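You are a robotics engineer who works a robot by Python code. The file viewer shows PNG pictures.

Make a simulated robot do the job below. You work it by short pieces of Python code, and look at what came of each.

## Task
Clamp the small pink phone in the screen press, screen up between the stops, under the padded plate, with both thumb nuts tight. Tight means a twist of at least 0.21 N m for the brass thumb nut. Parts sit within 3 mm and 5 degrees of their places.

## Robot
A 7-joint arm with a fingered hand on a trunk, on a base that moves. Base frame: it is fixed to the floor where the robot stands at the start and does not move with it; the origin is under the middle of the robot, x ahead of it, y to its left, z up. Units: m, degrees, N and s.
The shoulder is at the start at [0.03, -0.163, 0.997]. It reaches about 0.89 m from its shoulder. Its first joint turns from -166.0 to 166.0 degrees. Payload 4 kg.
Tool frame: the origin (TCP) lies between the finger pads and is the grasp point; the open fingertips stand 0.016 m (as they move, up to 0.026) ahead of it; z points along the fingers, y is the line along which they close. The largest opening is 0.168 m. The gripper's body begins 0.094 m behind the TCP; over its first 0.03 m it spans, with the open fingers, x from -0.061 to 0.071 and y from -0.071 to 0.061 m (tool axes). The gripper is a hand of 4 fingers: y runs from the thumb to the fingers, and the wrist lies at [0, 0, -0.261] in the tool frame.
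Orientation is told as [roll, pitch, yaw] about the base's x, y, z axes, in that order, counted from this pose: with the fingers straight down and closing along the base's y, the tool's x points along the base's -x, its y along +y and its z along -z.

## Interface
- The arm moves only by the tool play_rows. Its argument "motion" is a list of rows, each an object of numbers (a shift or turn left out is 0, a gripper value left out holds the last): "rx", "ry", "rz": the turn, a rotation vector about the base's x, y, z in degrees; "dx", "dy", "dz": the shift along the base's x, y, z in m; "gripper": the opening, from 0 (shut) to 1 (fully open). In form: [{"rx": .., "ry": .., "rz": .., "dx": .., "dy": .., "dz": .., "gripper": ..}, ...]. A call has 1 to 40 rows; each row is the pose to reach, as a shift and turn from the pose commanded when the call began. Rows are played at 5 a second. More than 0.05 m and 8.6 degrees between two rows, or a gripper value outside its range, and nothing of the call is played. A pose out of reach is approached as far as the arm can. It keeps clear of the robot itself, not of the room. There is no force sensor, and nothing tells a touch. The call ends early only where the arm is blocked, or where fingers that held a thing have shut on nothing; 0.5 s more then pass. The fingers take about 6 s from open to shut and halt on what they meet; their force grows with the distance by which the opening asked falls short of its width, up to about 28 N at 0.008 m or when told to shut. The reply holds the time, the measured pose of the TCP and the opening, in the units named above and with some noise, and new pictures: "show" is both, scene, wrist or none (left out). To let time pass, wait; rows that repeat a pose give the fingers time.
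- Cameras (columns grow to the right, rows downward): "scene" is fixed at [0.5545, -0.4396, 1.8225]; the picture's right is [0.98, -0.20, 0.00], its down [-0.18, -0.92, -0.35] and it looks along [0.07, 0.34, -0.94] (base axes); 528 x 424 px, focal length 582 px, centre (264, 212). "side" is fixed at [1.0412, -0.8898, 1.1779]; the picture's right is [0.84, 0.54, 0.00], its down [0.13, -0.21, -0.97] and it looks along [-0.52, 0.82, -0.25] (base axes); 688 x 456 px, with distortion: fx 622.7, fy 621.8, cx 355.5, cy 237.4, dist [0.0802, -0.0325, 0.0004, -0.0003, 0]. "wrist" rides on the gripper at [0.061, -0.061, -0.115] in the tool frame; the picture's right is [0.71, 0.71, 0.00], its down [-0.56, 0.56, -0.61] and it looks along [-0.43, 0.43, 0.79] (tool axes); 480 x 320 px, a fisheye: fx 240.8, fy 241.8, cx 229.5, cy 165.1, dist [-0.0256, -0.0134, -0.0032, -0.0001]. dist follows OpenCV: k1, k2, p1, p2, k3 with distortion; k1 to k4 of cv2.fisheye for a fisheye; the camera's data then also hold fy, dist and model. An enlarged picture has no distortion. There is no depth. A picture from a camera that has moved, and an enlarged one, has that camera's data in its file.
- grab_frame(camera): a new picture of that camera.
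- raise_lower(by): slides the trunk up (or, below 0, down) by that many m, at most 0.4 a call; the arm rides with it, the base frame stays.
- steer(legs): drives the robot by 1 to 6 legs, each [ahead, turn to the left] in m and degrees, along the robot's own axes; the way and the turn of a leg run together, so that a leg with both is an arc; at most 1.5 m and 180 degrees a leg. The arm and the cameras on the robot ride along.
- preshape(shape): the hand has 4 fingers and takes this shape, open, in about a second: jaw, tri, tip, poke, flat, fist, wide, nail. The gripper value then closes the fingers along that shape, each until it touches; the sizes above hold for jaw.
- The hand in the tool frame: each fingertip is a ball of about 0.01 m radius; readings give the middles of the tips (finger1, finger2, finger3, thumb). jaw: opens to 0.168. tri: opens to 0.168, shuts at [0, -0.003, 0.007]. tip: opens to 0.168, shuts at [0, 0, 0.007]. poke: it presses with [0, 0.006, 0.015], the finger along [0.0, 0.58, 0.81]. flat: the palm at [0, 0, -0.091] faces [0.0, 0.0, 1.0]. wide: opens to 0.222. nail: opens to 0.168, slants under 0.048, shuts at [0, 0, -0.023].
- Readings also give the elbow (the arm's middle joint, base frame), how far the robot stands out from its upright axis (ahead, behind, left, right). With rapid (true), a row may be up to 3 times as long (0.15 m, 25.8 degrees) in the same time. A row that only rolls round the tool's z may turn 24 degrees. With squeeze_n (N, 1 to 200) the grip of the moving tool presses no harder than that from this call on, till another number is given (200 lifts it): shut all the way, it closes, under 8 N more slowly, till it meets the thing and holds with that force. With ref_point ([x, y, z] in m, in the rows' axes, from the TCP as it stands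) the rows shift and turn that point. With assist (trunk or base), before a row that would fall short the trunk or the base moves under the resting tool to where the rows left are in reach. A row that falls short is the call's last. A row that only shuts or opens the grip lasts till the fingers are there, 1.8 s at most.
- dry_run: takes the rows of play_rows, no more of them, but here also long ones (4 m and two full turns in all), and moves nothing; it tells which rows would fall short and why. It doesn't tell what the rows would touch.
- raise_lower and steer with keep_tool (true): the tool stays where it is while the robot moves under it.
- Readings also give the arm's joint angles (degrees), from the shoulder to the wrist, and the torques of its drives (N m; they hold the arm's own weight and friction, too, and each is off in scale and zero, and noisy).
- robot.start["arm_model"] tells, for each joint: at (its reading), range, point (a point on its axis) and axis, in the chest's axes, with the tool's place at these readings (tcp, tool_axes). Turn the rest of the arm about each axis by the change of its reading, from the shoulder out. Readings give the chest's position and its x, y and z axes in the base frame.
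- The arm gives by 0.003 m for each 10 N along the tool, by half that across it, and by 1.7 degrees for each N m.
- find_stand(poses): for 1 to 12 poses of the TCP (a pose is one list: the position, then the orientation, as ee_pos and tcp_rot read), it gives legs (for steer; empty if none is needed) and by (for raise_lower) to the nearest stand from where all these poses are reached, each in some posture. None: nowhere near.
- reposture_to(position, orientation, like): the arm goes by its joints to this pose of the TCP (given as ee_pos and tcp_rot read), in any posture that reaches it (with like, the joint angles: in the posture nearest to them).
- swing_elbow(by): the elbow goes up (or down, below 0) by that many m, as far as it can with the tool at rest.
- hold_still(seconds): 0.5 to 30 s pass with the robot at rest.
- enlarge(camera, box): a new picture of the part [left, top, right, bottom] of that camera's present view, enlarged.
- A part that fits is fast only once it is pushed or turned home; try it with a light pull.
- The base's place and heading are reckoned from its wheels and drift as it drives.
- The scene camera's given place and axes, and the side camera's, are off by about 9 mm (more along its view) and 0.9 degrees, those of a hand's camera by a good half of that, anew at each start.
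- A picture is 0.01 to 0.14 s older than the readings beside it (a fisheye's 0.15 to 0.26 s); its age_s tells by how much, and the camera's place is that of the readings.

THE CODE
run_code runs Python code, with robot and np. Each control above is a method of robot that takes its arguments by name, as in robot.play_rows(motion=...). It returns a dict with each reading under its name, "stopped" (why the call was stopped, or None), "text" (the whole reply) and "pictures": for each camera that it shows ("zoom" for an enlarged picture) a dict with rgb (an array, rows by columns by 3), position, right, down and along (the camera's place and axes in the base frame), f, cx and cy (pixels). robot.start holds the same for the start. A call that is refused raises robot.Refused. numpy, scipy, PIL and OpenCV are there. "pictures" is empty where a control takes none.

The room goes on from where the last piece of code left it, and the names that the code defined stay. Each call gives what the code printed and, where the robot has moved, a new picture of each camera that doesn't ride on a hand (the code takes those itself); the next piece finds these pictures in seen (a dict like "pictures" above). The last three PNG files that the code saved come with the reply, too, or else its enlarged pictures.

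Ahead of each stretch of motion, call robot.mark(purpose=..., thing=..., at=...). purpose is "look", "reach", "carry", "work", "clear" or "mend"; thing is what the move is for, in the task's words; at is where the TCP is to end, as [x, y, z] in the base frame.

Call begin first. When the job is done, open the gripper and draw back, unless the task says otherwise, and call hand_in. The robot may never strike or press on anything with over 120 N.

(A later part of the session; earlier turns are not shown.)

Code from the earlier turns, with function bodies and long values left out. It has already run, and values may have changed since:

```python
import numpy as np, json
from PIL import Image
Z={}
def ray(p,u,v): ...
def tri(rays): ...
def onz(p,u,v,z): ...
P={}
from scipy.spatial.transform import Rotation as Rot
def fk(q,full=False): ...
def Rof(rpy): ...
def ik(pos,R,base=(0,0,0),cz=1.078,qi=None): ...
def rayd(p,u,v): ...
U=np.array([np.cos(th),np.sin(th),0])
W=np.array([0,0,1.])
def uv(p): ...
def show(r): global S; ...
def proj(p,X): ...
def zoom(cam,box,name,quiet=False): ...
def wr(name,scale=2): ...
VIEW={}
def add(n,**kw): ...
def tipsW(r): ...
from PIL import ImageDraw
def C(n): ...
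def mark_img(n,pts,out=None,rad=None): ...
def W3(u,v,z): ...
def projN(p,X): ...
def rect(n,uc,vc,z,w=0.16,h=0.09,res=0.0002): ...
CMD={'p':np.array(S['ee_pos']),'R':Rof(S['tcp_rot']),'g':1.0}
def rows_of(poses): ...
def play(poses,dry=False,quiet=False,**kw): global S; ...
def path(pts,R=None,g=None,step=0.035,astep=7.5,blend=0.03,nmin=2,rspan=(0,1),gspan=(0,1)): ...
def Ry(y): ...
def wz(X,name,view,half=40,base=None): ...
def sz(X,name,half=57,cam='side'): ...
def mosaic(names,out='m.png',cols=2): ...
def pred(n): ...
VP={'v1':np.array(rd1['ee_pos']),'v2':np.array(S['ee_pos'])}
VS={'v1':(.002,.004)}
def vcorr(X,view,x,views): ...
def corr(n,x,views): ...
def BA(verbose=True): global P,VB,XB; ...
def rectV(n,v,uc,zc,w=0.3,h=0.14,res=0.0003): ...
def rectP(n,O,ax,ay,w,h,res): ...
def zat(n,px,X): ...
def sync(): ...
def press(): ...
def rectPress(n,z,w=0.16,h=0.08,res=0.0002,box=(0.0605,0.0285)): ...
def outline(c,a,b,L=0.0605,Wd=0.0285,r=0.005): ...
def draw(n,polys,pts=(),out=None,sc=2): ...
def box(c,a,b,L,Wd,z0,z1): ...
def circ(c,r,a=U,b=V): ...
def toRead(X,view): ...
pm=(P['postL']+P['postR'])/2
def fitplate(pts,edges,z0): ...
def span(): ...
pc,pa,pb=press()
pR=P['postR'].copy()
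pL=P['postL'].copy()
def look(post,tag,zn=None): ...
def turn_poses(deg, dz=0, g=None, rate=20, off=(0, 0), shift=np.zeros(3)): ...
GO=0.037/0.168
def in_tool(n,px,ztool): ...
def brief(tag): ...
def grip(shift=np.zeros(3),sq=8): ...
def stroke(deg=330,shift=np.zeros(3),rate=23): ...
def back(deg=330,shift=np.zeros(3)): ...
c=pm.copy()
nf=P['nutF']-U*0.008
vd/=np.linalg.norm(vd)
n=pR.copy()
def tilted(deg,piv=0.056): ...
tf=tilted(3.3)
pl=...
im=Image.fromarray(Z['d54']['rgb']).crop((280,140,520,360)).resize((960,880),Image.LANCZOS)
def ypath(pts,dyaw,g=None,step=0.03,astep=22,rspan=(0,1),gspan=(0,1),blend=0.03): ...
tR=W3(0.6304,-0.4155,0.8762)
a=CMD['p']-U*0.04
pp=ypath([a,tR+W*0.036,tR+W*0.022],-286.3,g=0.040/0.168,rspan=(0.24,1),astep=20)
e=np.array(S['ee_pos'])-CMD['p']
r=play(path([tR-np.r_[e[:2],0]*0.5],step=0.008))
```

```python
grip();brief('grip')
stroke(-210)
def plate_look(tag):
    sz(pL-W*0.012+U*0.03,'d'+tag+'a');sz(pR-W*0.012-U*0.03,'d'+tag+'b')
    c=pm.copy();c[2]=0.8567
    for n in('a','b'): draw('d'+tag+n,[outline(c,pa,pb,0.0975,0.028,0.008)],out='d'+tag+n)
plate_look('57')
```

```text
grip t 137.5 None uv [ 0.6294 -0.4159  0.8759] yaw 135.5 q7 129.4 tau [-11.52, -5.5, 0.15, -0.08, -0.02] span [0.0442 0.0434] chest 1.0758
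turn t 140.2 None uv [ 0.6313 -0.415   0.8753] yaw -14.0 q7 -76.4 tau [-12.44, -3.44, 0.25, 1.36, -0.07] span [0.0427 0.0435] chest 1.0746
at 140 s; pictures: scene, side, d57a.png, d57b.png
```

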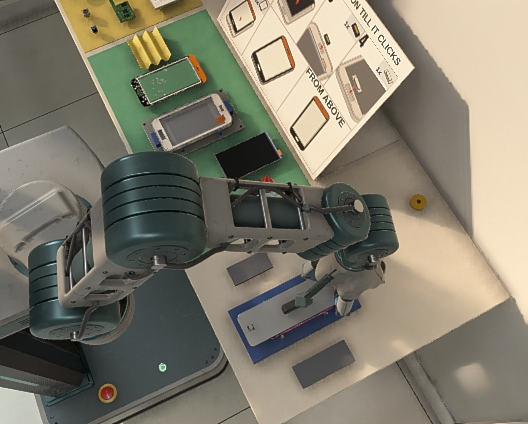

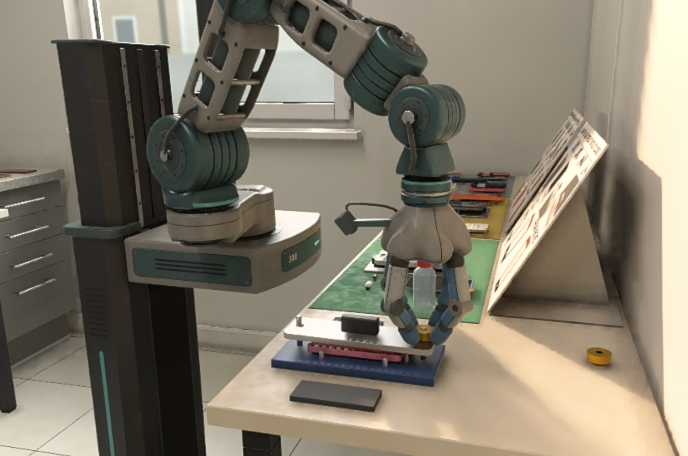

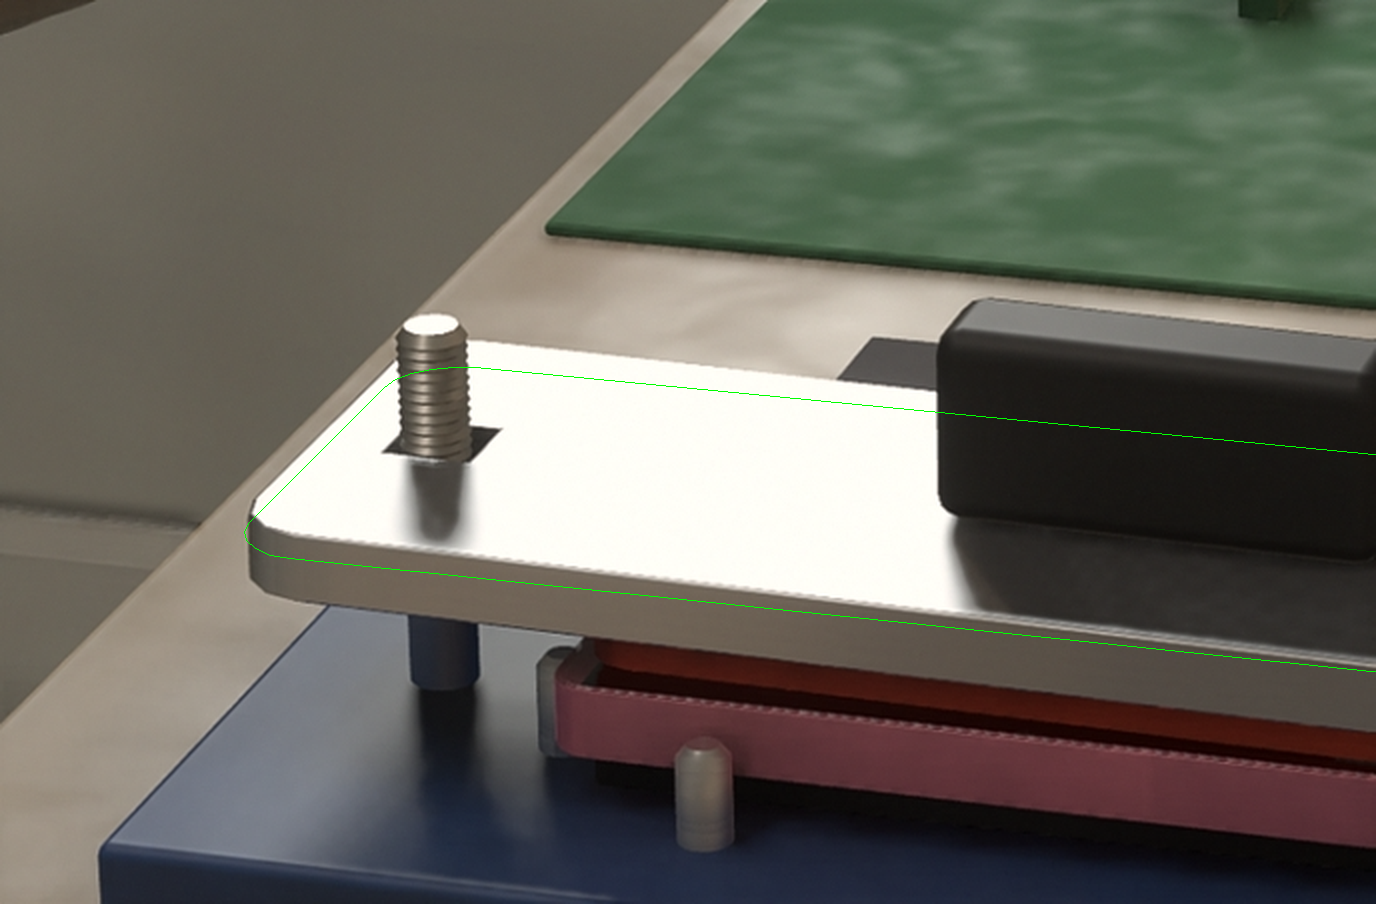

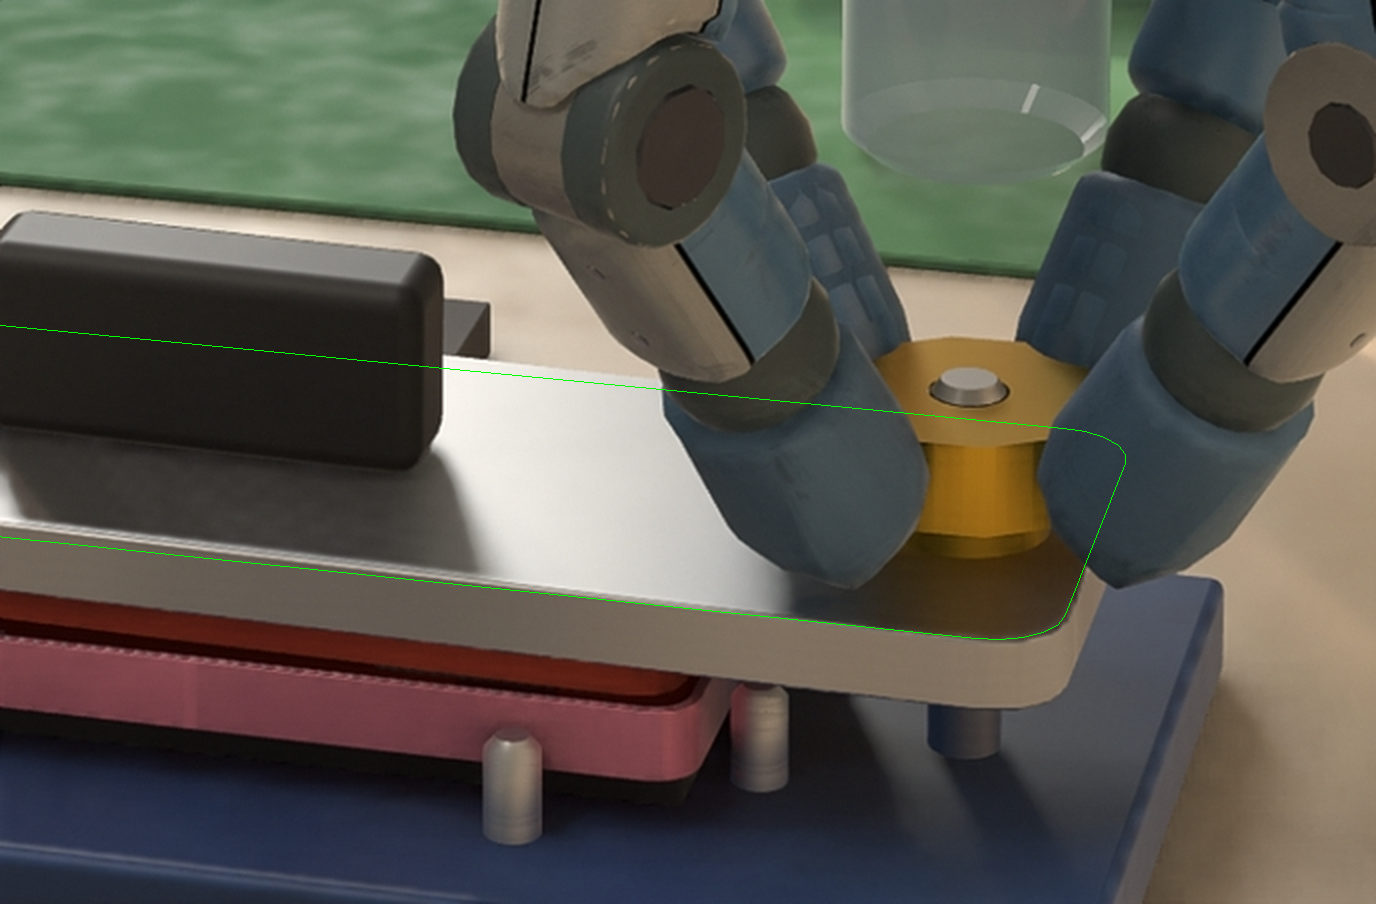

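```python
stroke(-93,shift=U*0.001+W*0.001)
plate_look('58')
```

```text
turn t 141.8 None uv [ 0.6313 -0.4146  0.8775] yaw 78.8 q7 -168.5 tau [-14.57, -6.58, 0.71, -0.69, -0.03] span [0.0445 0.0435] chest 1.0744
at 142 s; pictures: scene, side, d58a.png, d58b.png
```

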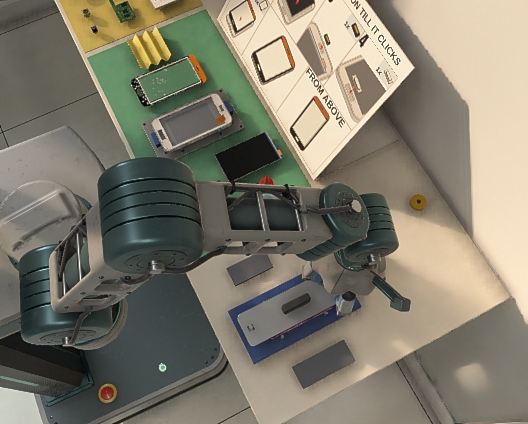

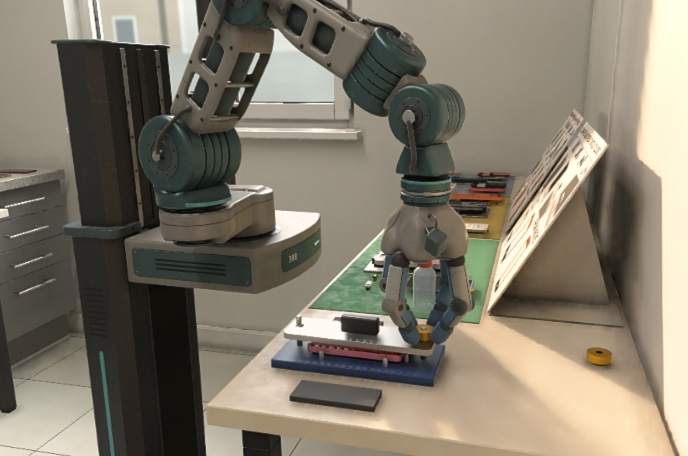

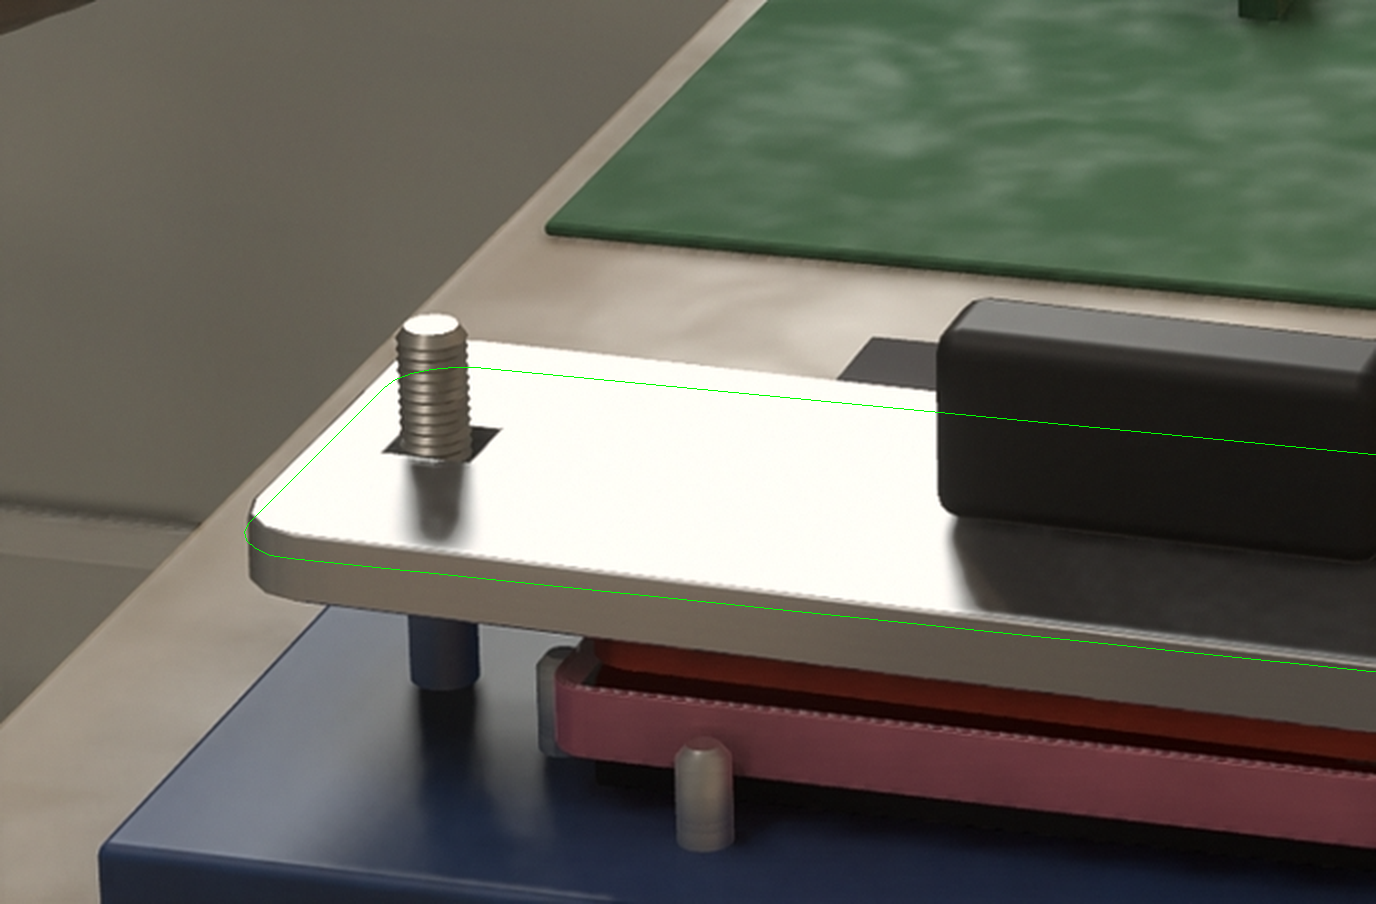

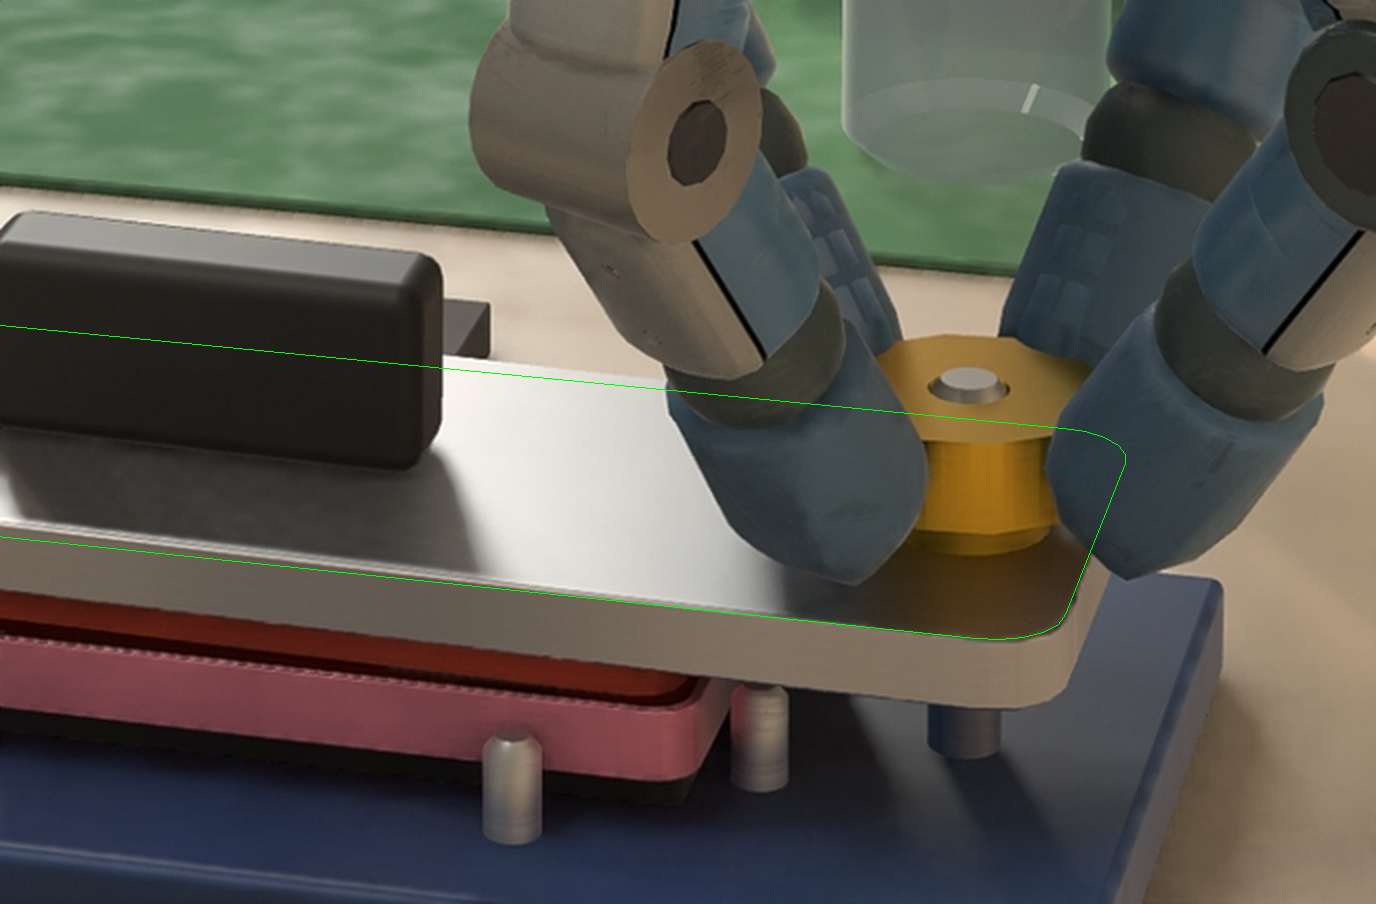

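```python
sz(pL+U*0.015-W*0.013,'s59',half=44,cam='scene')
O=pL.copy();O[2]=0.8595
im=Image.fromarray(rectP('s59',O+pa*0.02,pa,pb,0.09,0.08,0.0001));d=ImageDraw.Draw(im);d.ellipse([250-40,400-40,250+40,400+40],outline='lime');d.rectangle([250-140,400-280,899,400+280],outline='lime');im.save('r.png')
vd=pL-C('d4')['position'];vd[2]=0;vd/=np.linalg.norm(vd)
print('shoulder z',zat('d4',(225,163),pL-vd*0.004))
Xh,e=tri([ray(C('d58a'),442.5/2,440.5/2),ray(C('s59'),*proj(C('s59'),O))]);print(uv(Xh))
Image.fromarray(Z['d22']['rgb']).crop((100,80,220,310)).resize((480,920),Image.LANCZOS).save('crop.png')
```

```text
shoulder z 0.851474549812187
[ 0.4635 -0.4189  0.8594]
at 142 s; pictures: s59.png, r.png, crop.png
```

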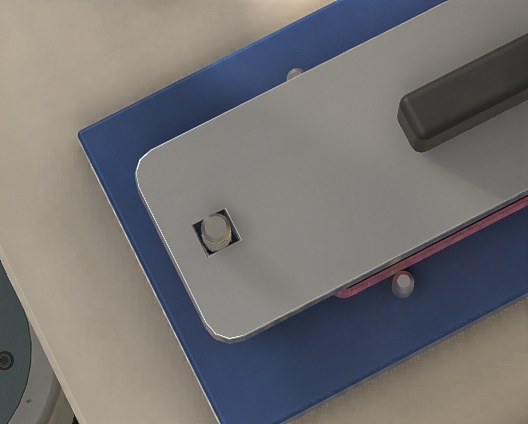

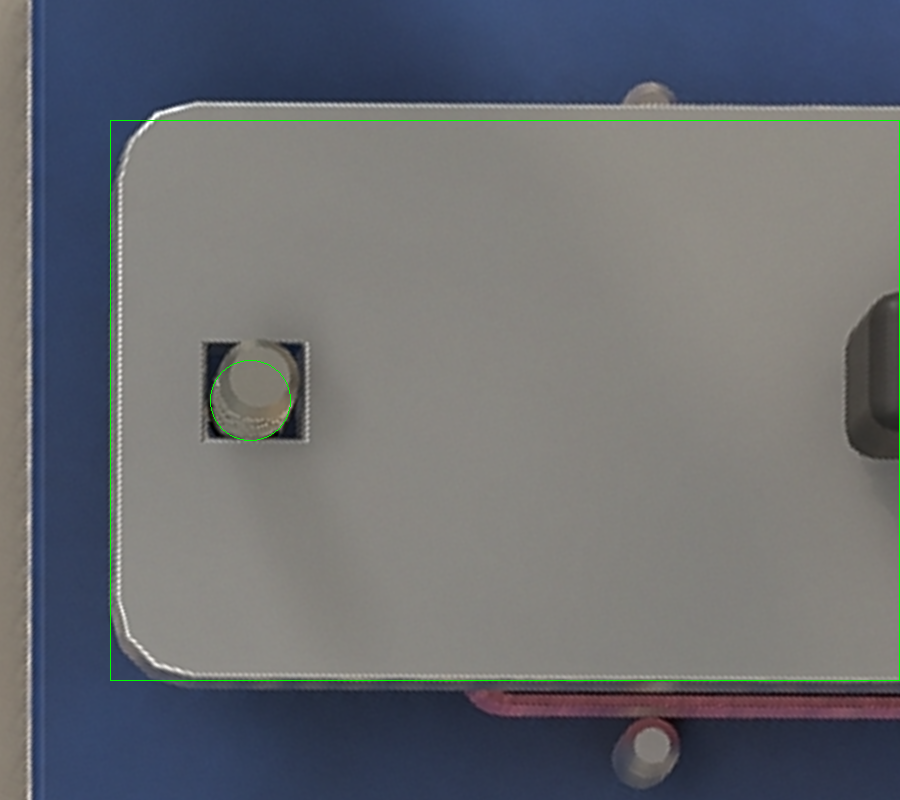

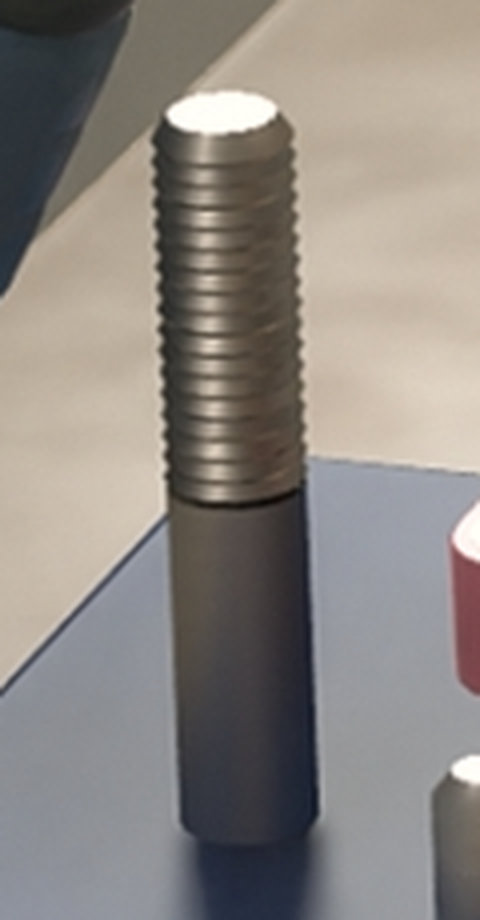

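```python
pm=(pL+pR)/2
nd=pm-pa*0.040-pb*0.002;nd[2]=0.8805
robot.mark(purpose='mend',thing='padded plate',at=list(map(float,nd-pb*0.007)))
r=play([(CMD['p'],CMD['R'],GO)],quiet=True);brief('open')
a=CMD['p'].copy();a[2]=0.912;b=nd.copy();b[2]=0.912
r=play(path([a,b,nd],Ry(62),g=0.046/0.168,step=0.022,gspan=(0.1,0.5),rspan=(0.15,0.8),blend=0.014))
r=play(path([nd-pb*0.007],step=0.002))
print((np.array(S['ee_pos'])-pm)@pb)
plate_look('60')
```

```text
open t 142.8 None uv [ 0.631  -0.4166  0.8786] yaw 78.5 q7 -168.3 tau [-12.96, -5.38, -0.01, -0.03, 0.04] span [0.0558 0.0563] chest 1.0744
t 145.7 stopped None pos [0.6012, -0.2664, 0.8813] uv [ 0.5059 -0.42    0.8813] rot [0.2, 0.0, 61.9] w 0.0446
 q [97.7, -78.4, 13.7, 122.3, 0.0, 44.2, -156.4] tau [0.02, 0.76, -10.41, -4.52, -0.07, -0.07, 0.0] chest [0.2035, -0.0926, 1.0774]
 tips [[0.0318, 0.0005, 0.0071], [0.0002, 0.0314, 0.0069], [-0.0317, 0.0005, 0.0071], [0.0006, -0.0332, 0.0076]]
 err mm [-0.9 -0.1  0.8]
t 147.1 stopped None pos [0.6029, -0.2723, 0.881] uv [ 0.506  -0.4262  0.881 ] rot [0.1, -0.1, 61.9] w 0.0455
 q [97.8, -77.3, 14.1, 121.6, 0.0, 44.4, -157.4] tau [0.04, 0.43, -10.42, -5.18, 0.22, -0.08, 0.05] chest [0.2032, -0.0926, 1.0774]
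 tips [[0.0318, 0.0005, 0.0071], [0.0002, 0.0314, 0.0069], [-0.0332, 0.0, 0.0061], [0.0006, -0.0332, 0.0076]]
 err mm [-1.2  0.7  0.5]
-0.007969280121082417
at 147 s; pictures: scene, side, d60a.png, d60b.png
```

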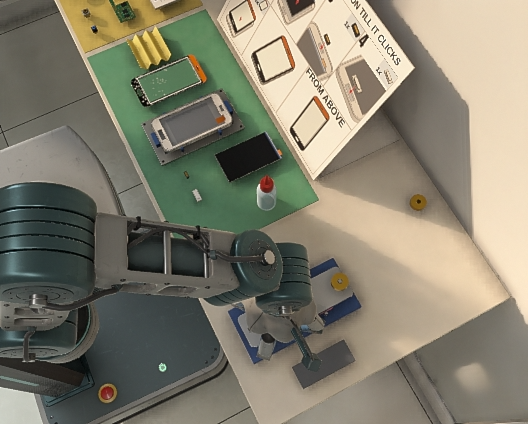

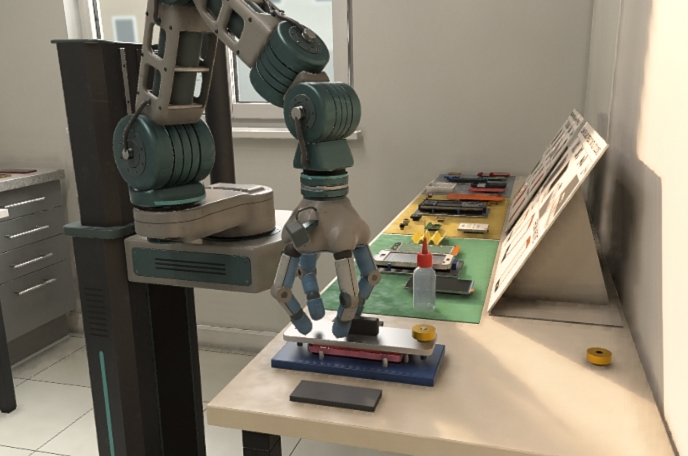

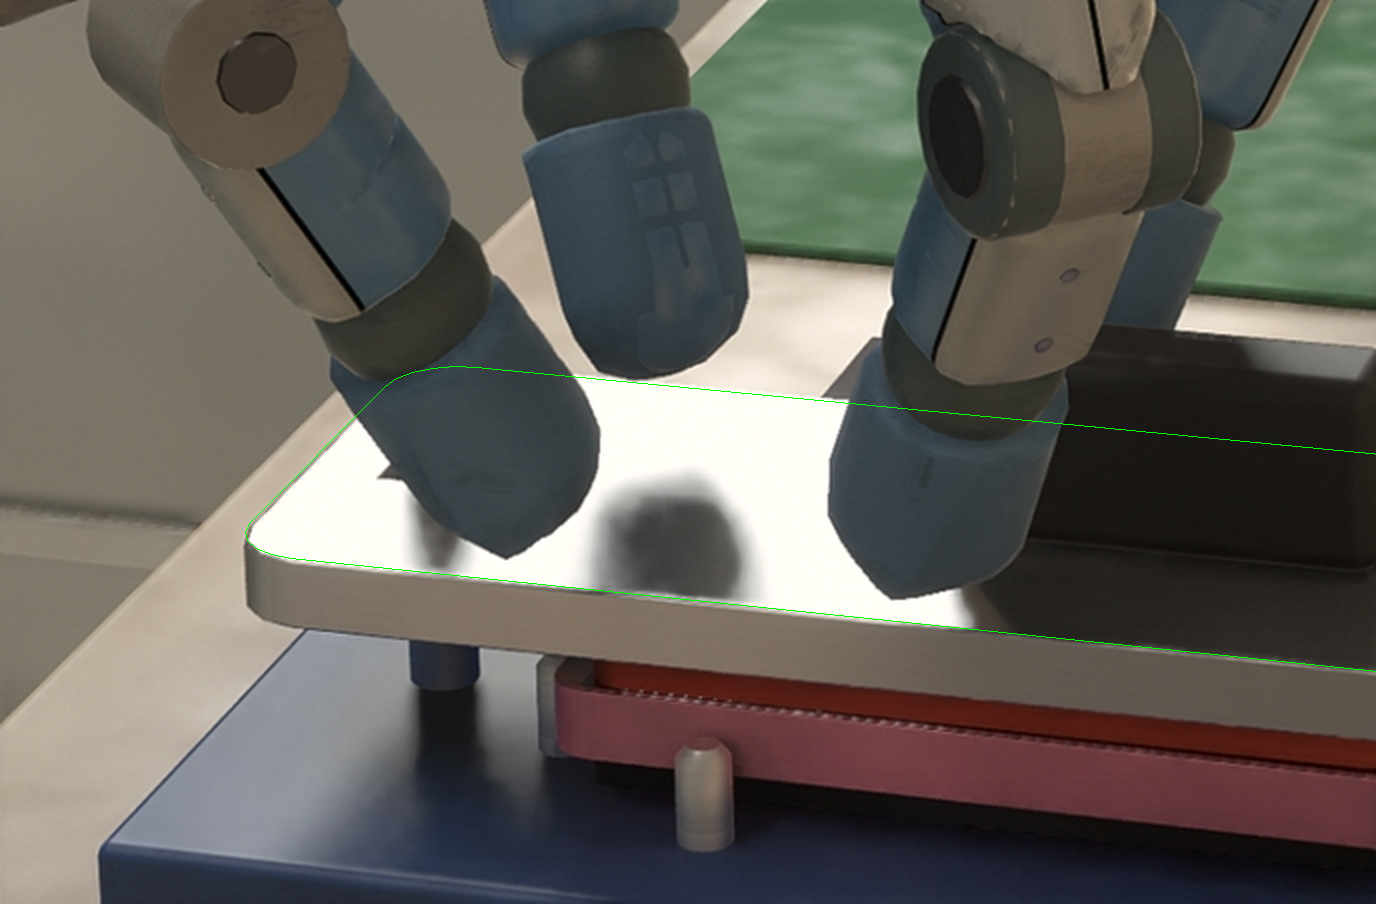

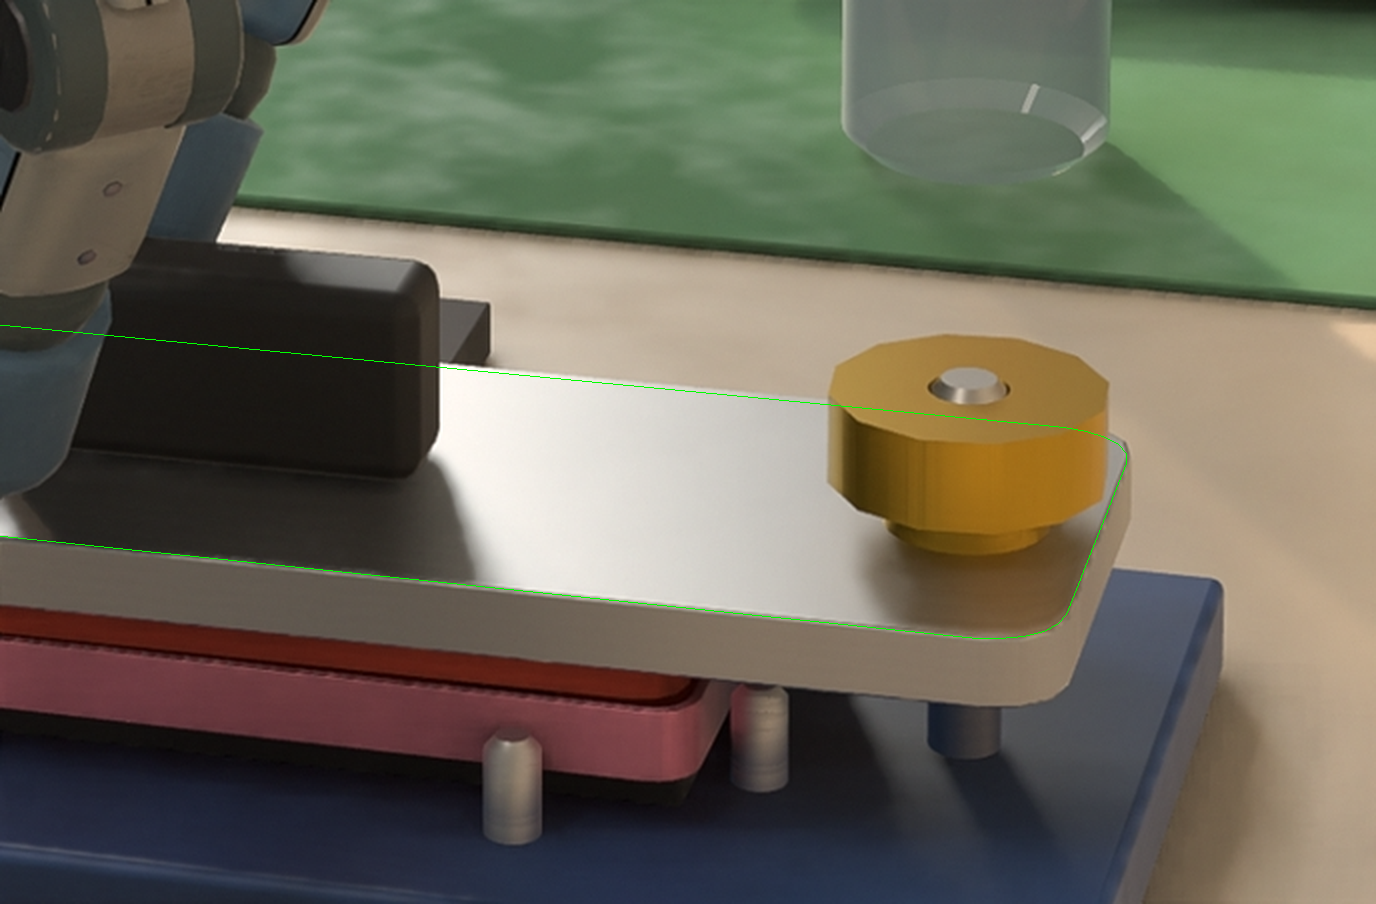

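```python
robot.mark(purpose='reach',thing='brass thumb nut',at=list(map(float,nf)))
a0=CMD['p']+pb*0.005+W*0.004;a=CMD['p']+pb*0.007;a[2]=0.925;b=nf-U*0.02;b[2]=0.905
pp=path([a0,a,b,nf-U*0.003+W*0.024],Ry(62),step=0.035,blend=0.025)
r=play(pp,quiet=True)
show(robot.hold_still(seconds=0.5));print((np.array(S['ee_pos'])-CMD['p'])*1000)
T=tipsW(S)
wz(P['nutF'],'w61','v61',half=70);sz(P['nutF']+W*0.025+U*0.005,'d61',half=65)
draw('w61',[circ(P['nutF'],0.015)],[P['nutF']]+T);mark_img('d61',T,'d61',rad=0.0095)
wr('w61f')
```

```text
t 151.3 stopped None pos [0.891, -0.1015, 0.8625] uv [ 0.8297 -0.3403  0.8625] rot [0.1, 0.0, 61.9] w 0.0454
 q [52.0, -45.6, 51.9, 62.6, 0.0, 65.6, -143.4] tau [0.2, 0.53, -17.54, -6.06, 0.02, -0.05, 0.02] chest [0.2033, -0.0926, 1.0771]
 tips [[0.0318, 0.0005, 0.0071], [-0.0002, 0.0316, 0.006], [-0.0323, 0.0004, 0.0061], [0.0006, -0.0332, 0.0076]]
[-0.9607863   1.28716395  0.        ]
at 151 s; pictures: scene, side, w61o.png, d61.png, w61f.png
```

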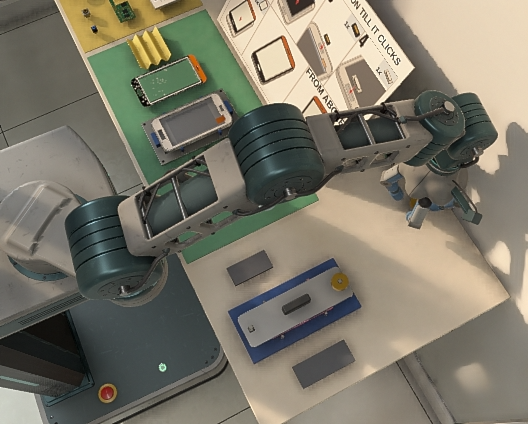

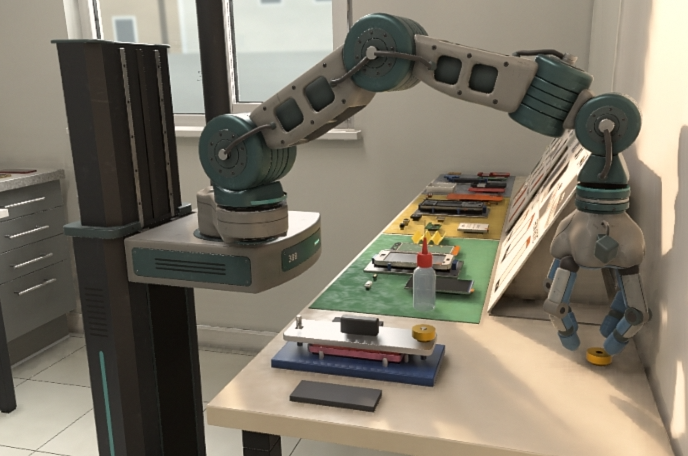

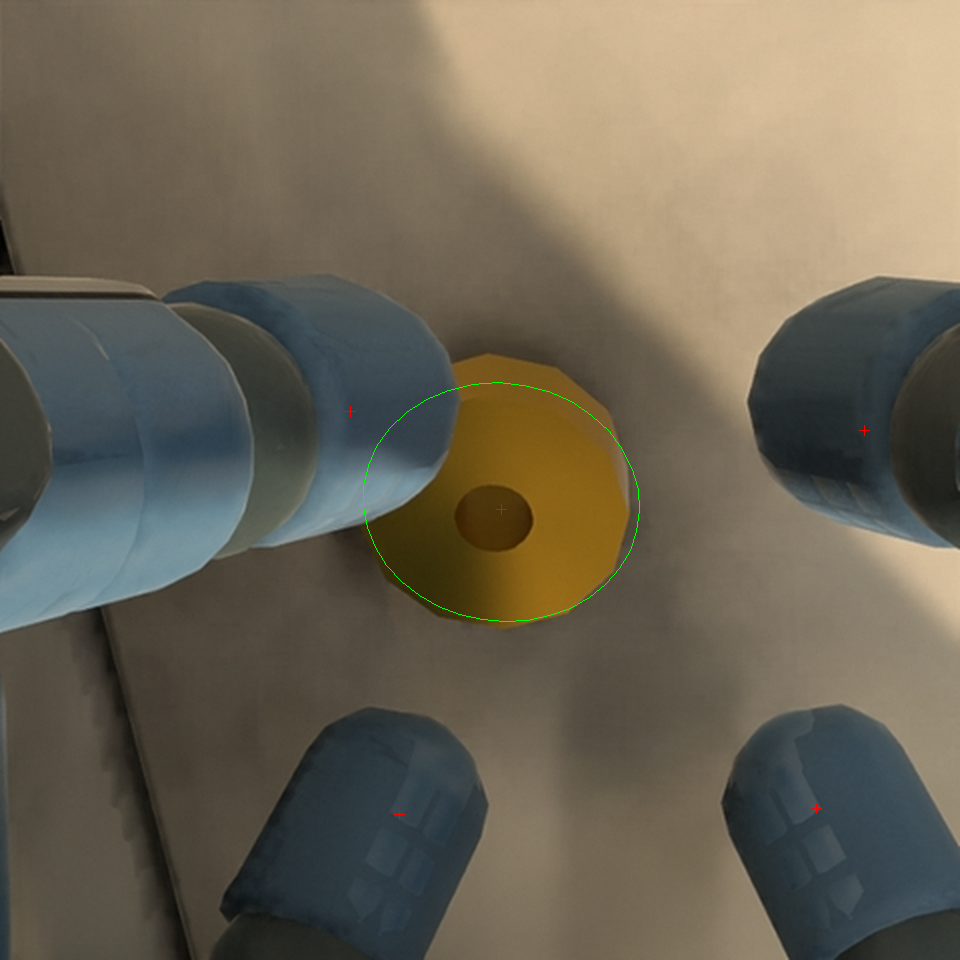

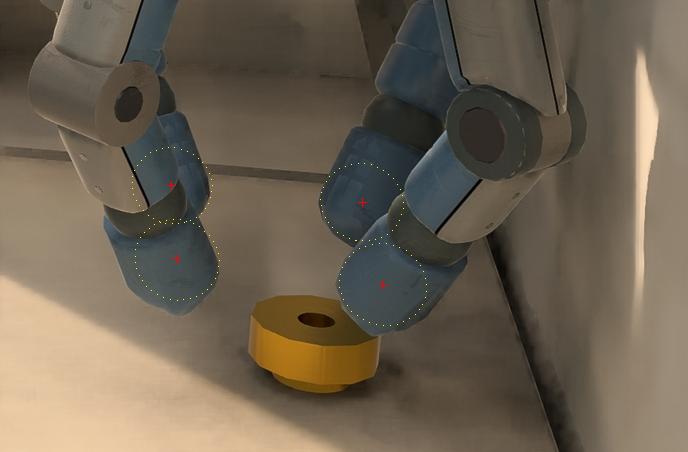

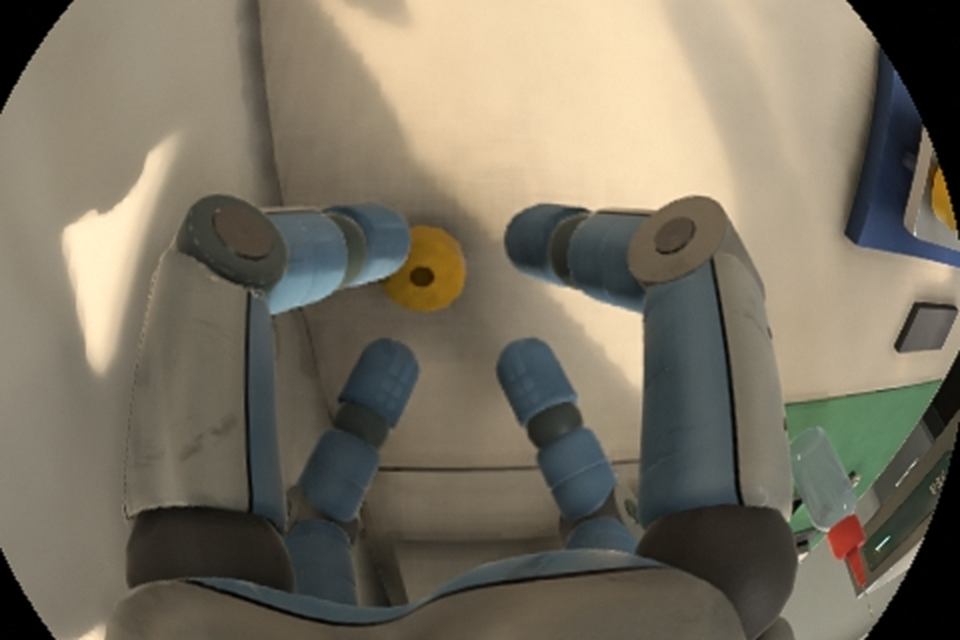

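```python
Xn=onz(C('w61'),247,259,0.835);print(uv(Xn))
t=Xn-pa*0.0075;t[2]=0.8383
t=t-np.array([-0.0007,0.0008,0])
robot.mark(purpose='reach',thing='brass thumb nut',at=list(map(float,t)))
r=play(path([t+W*0.016,t],step=0.007,blend=0.004))
ok=abs(S['ee_pos'][2]-0.8385)<0.0012 and S['joint torques'][2]<-15.5
if ok: r=play([(t,CMD['R'],0.0)]*2,squeeze_n=8)
wz(t,'w62','v61',half=70);sz(P['nutF']+W*0.015,'d62')
```

```text
[ 0.8421 -0.3408  0.835 ]
t 152.6 stopped None pos [0.896, -0.1025, 0.838] uv [ 0.8342 -0.3426  0.838 ] rot [0.1, 0.0, 61.9] w 0.0454
 q [51.1, -44.5, 55.1, 61.9, 0.0, 63.2, -143.5] tau [-0.06, 0.73, -17.54, -6.14, 0.01, -0.08, 0.02] chest [0.2033, -0.0926, 1.0771]
 tips [[0.0318, 0.0005, 0.0071], [-0.0002, 0.0316, 0.006], [-0.0323, 0.0004, 0.0061], [0.0006, -0.0332, 0.0076]]
 err mm [-0.6 -0.9 -0.3]
t 154.4 stopped None pos [0.8962, -0.1024, 0.838] uv [ 0.8345 -0.3425  0.838 ] rot [0.1, 0.0, 61.9] w 0.0262
 q [51.1, -44.5, 55.0, 61.9, 0.0, 63.1, -143.5] tau [0.26, 0.41, -17.77, -6.08, 0.01, -0.02, 0.0] chest [0.2033, -0.0926, 1.0771]
 tips [[0.0162, -0.0007, 0.0058], [-0.0004, 0.0158, 0.006], [-0.0273, -0.0003, 0.0072], [-0.0003, -0.0252, 0.0071]]
 err mm [-0.4 -0.8 -0.3]
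at 154 s; pictures: scene, side, w62.png, d62.png
```

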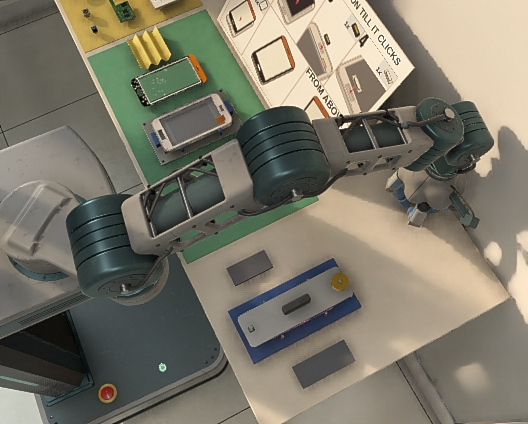

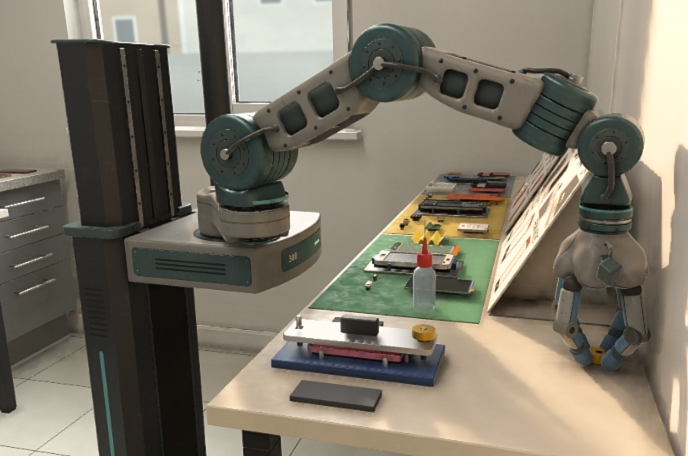

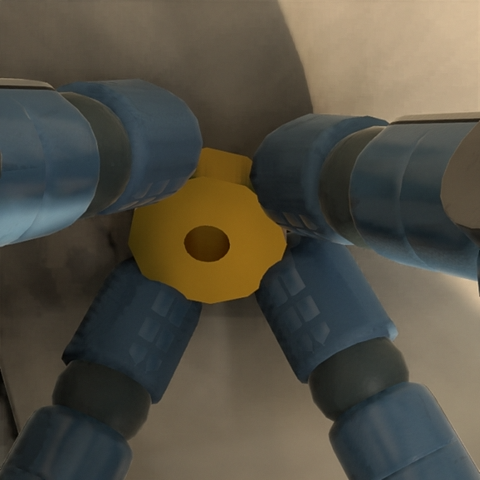

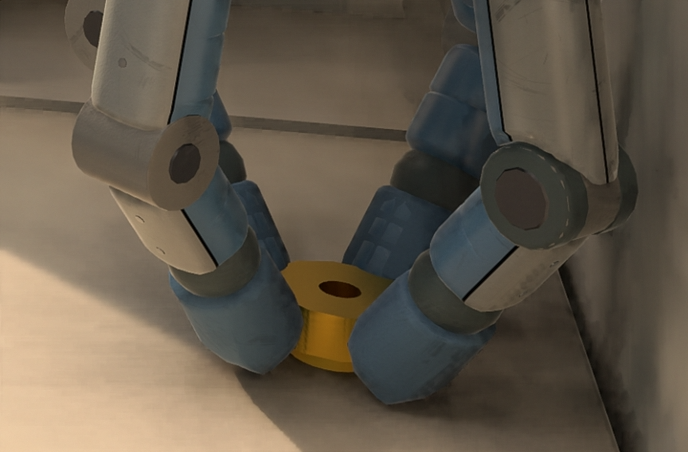

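```python
robot.mark(purpose='carry',thing='brass thumb nut',at=list(map(float,pL-pa*0.007+W*0.007)))
r=play(path([CMD['p']+W*0.006,CMD['p']+W*0.014-pa*0.002],step=0.005))
if r['stopped'] is None and min(span())>0.039:
    wz(np.array(S['ee_pos']),'w63','v61',half=70)
    t_=np.array(S['fingertips']);o=np.array([(t_[0,0]+t_[2,0])/2,(t_[1,1]+t_[3,1])/2,0]);print(o)
    Rn=Ry(62);tL=pL-Rn@o
    a=CMD['p']-pa*0.025;a[2]=0.925;b=tL.copy();b[2]=0.922
    r=play(path([a,b,tL+W*0.0235],Rn,step=0.028,blend=0.025),quiet=True)
    show(robot.hold_still(seconds=0.5));print((np.array(S['ee_pos'])-CMD['p'])*1000)
sz(pL+W*0.008,'d64');zoom('wrist',[110,30,350,270],'w64a',True);wz(pL+W*0.02,'w64b','v64',half=50)
VIEW['w64a']='v64';VP['v64']=np.array(S['ee_pos']);VS['v64']=(.001,.004);pred('w64a');pred('w64b')
```

```text
t 155.5 stopped None pos [0.8942, -0.1012, 0.853] uv [ 0.8329 -0.3408  0.853 ] rot [0.1, -0.1, 61.9] w 0.0262
 q [51.2, -44.6, 53.3, 62.3, 0.0, 64.5, -143.6] tau [0.34, 0.54, -17.44, -6.07, -0.05, 0.07, -0.01] chest [0.2033, -0.0926, 1.0771]
 tips [[0.0162, -0.0007, 0.0058], [0.0, 0.0167, 0.0056], [-0.0273, -0.0003, 0.0072], [-0.0003, -0.0252, 0.0071]]
 err mm [-0.5  1.   0.7]
[-0.00555 -0.00425  0.     ]
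t 161.1 stopped None pos [0.552, -0.2799, 0.8975] uv [ 0.4549 -0.4196  0.8975] rot [0.1, -0.1, 61.9] w 0.0262
 q [97.7, -74.9, 2.3, 132.8, 0.0, 44.9, -159.9] tau [0.12, 0.31, -8.09, -5.39, 0.04, -0.02, 0.03] chest [0.2018, -0.0924, 1.0759]
 tips [[0.0162, -0.0007, 0.0058], [0.0, 0.0167, 0.0056], [-0.027, -0.0006, 0.008], [-0.0003, -0.0252, 0.0071]]
[-1.41915831  0.15991661  0.73642089]
w64a {'postL': (219.4, 235.9), 'A': (146.0, 257.6), 'B': (184.2, 227.7), 'C': (178.8, 175.6), 'D': (123.1, 135.6), 'bLN': (265.7, 87.0), 'padLF': (174.5, 236.7), 'padLN': (164.0, 154.7), 'bLF': (258.4, 268.9), 'k1': (226.2, 324.2), 'k2': (227.2, 339.2), 'k3': (228.3, 353.4)}
w64b {'postL': (249.9, 160.6), 'A': (33.6, 224.4), 'B': (146.0, 136.5), 'padLF': (117.4, 163.0), 'bLF': (364.6, 257.8), 'k1': (269.9, 420.7), 'k2': (272.9, 465.0)}
at 161 s; pictures: scene, side, d64.png, w64a.png, w64b.png
```

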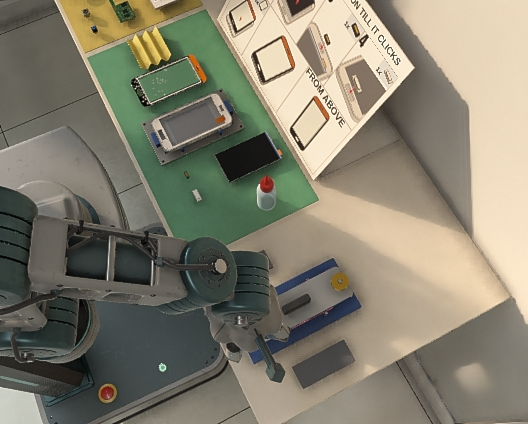

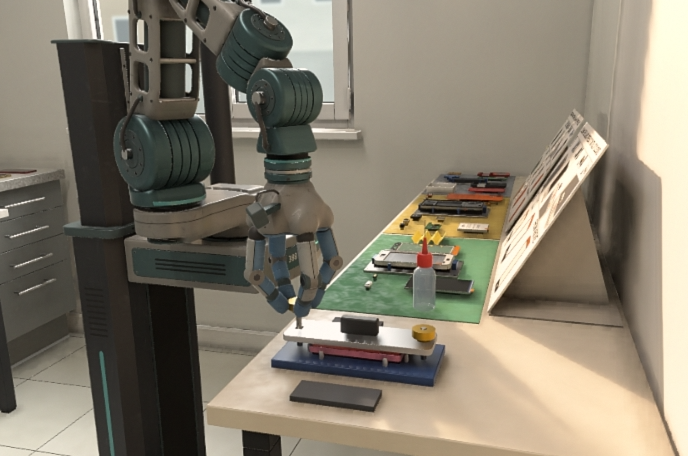

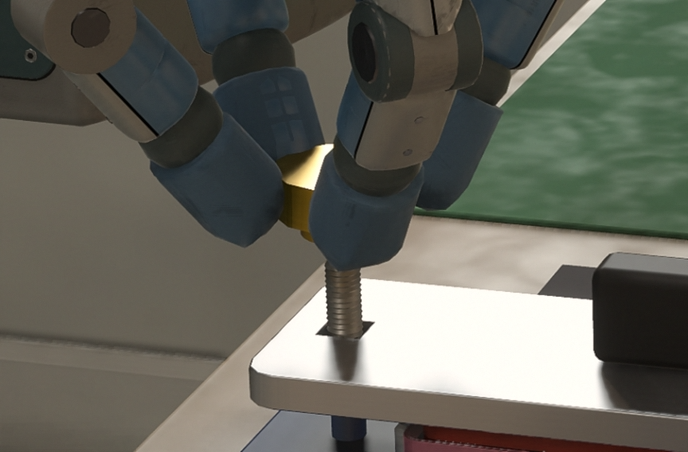

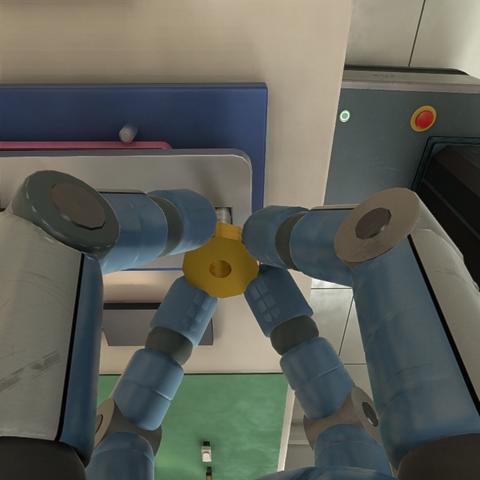

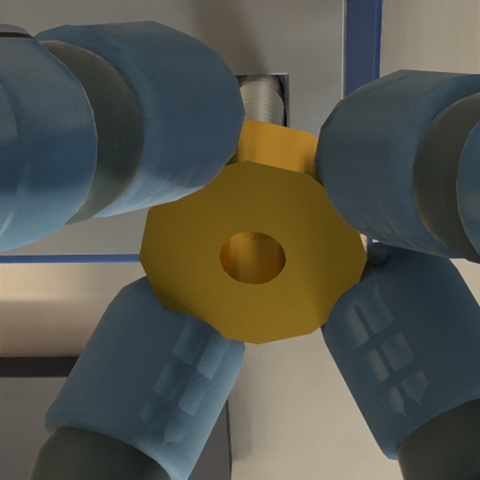

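```python
add('w64a',D=(124.5,136.5),bLN=(265.5,86.5))
BA(False);pc,pa,pb=press();pR=P['postR'].copy();pL=P['postL'].copy();pm=(pL+pR)/2
tcpW=vcorr(np.array(S['ee_pos']),'v64',XB,VB)
X=onz(C('w64b'),252.5,257.5,tcpW[2]-0.003);print(uv(X),'d mm',uv(X-pL)*1000)
draw('d64',[circ(X,0.015),circ(X-W*0.01,0.015),circ(X-W*0.015,0.009),circ(pL,0.003)],[pL]);draw('w64b',[circ(X,0.015),circ(X,0.0043),circ(pL-W*0.0166,0.004)],[pL])
```

```text
cams/sig [-1.  -0.5  0.4  0.8 -0.4  0.8  0.5 -0.   0.2 -0.6  1.1 -0.2 -0.2 -0.
  0.7  0.5  0.4  0.7 -0.4 -0.4  0.5]
sd postL [0.6 0.6 0.6]
v1 [ 2.2  1.9 -0.5] [ 0.09 -0.07 -0.05]
v11 [-1.   0.3  0.4] [-0.02 -0.03 -0.07]
v13 [-0.1  0.1 -0. ] [ 0.01  0.07 -0.03]
v16 [-0.  -0.7 -0.7] [-0.14 -0.01  0.  ]
v2 [ 0.8 -0.6 -0.4] [-0.03 -0.01  0.01]
v4 [ 0.6 -1.1  0.2] [-0.01 -0.06  0.01]
v64 [ 0.2 -0.1  0.2] [-0.01  0.   -0.09]
v8 [-0.2  0.8  0.2] [ 0.16 -0.03  0.03]
[ 0.4623 -0.4177  0.8947] d mm [-0.8  1.4 21.5]
at 161 s; pictures: d64o.png, w64bo.png
```

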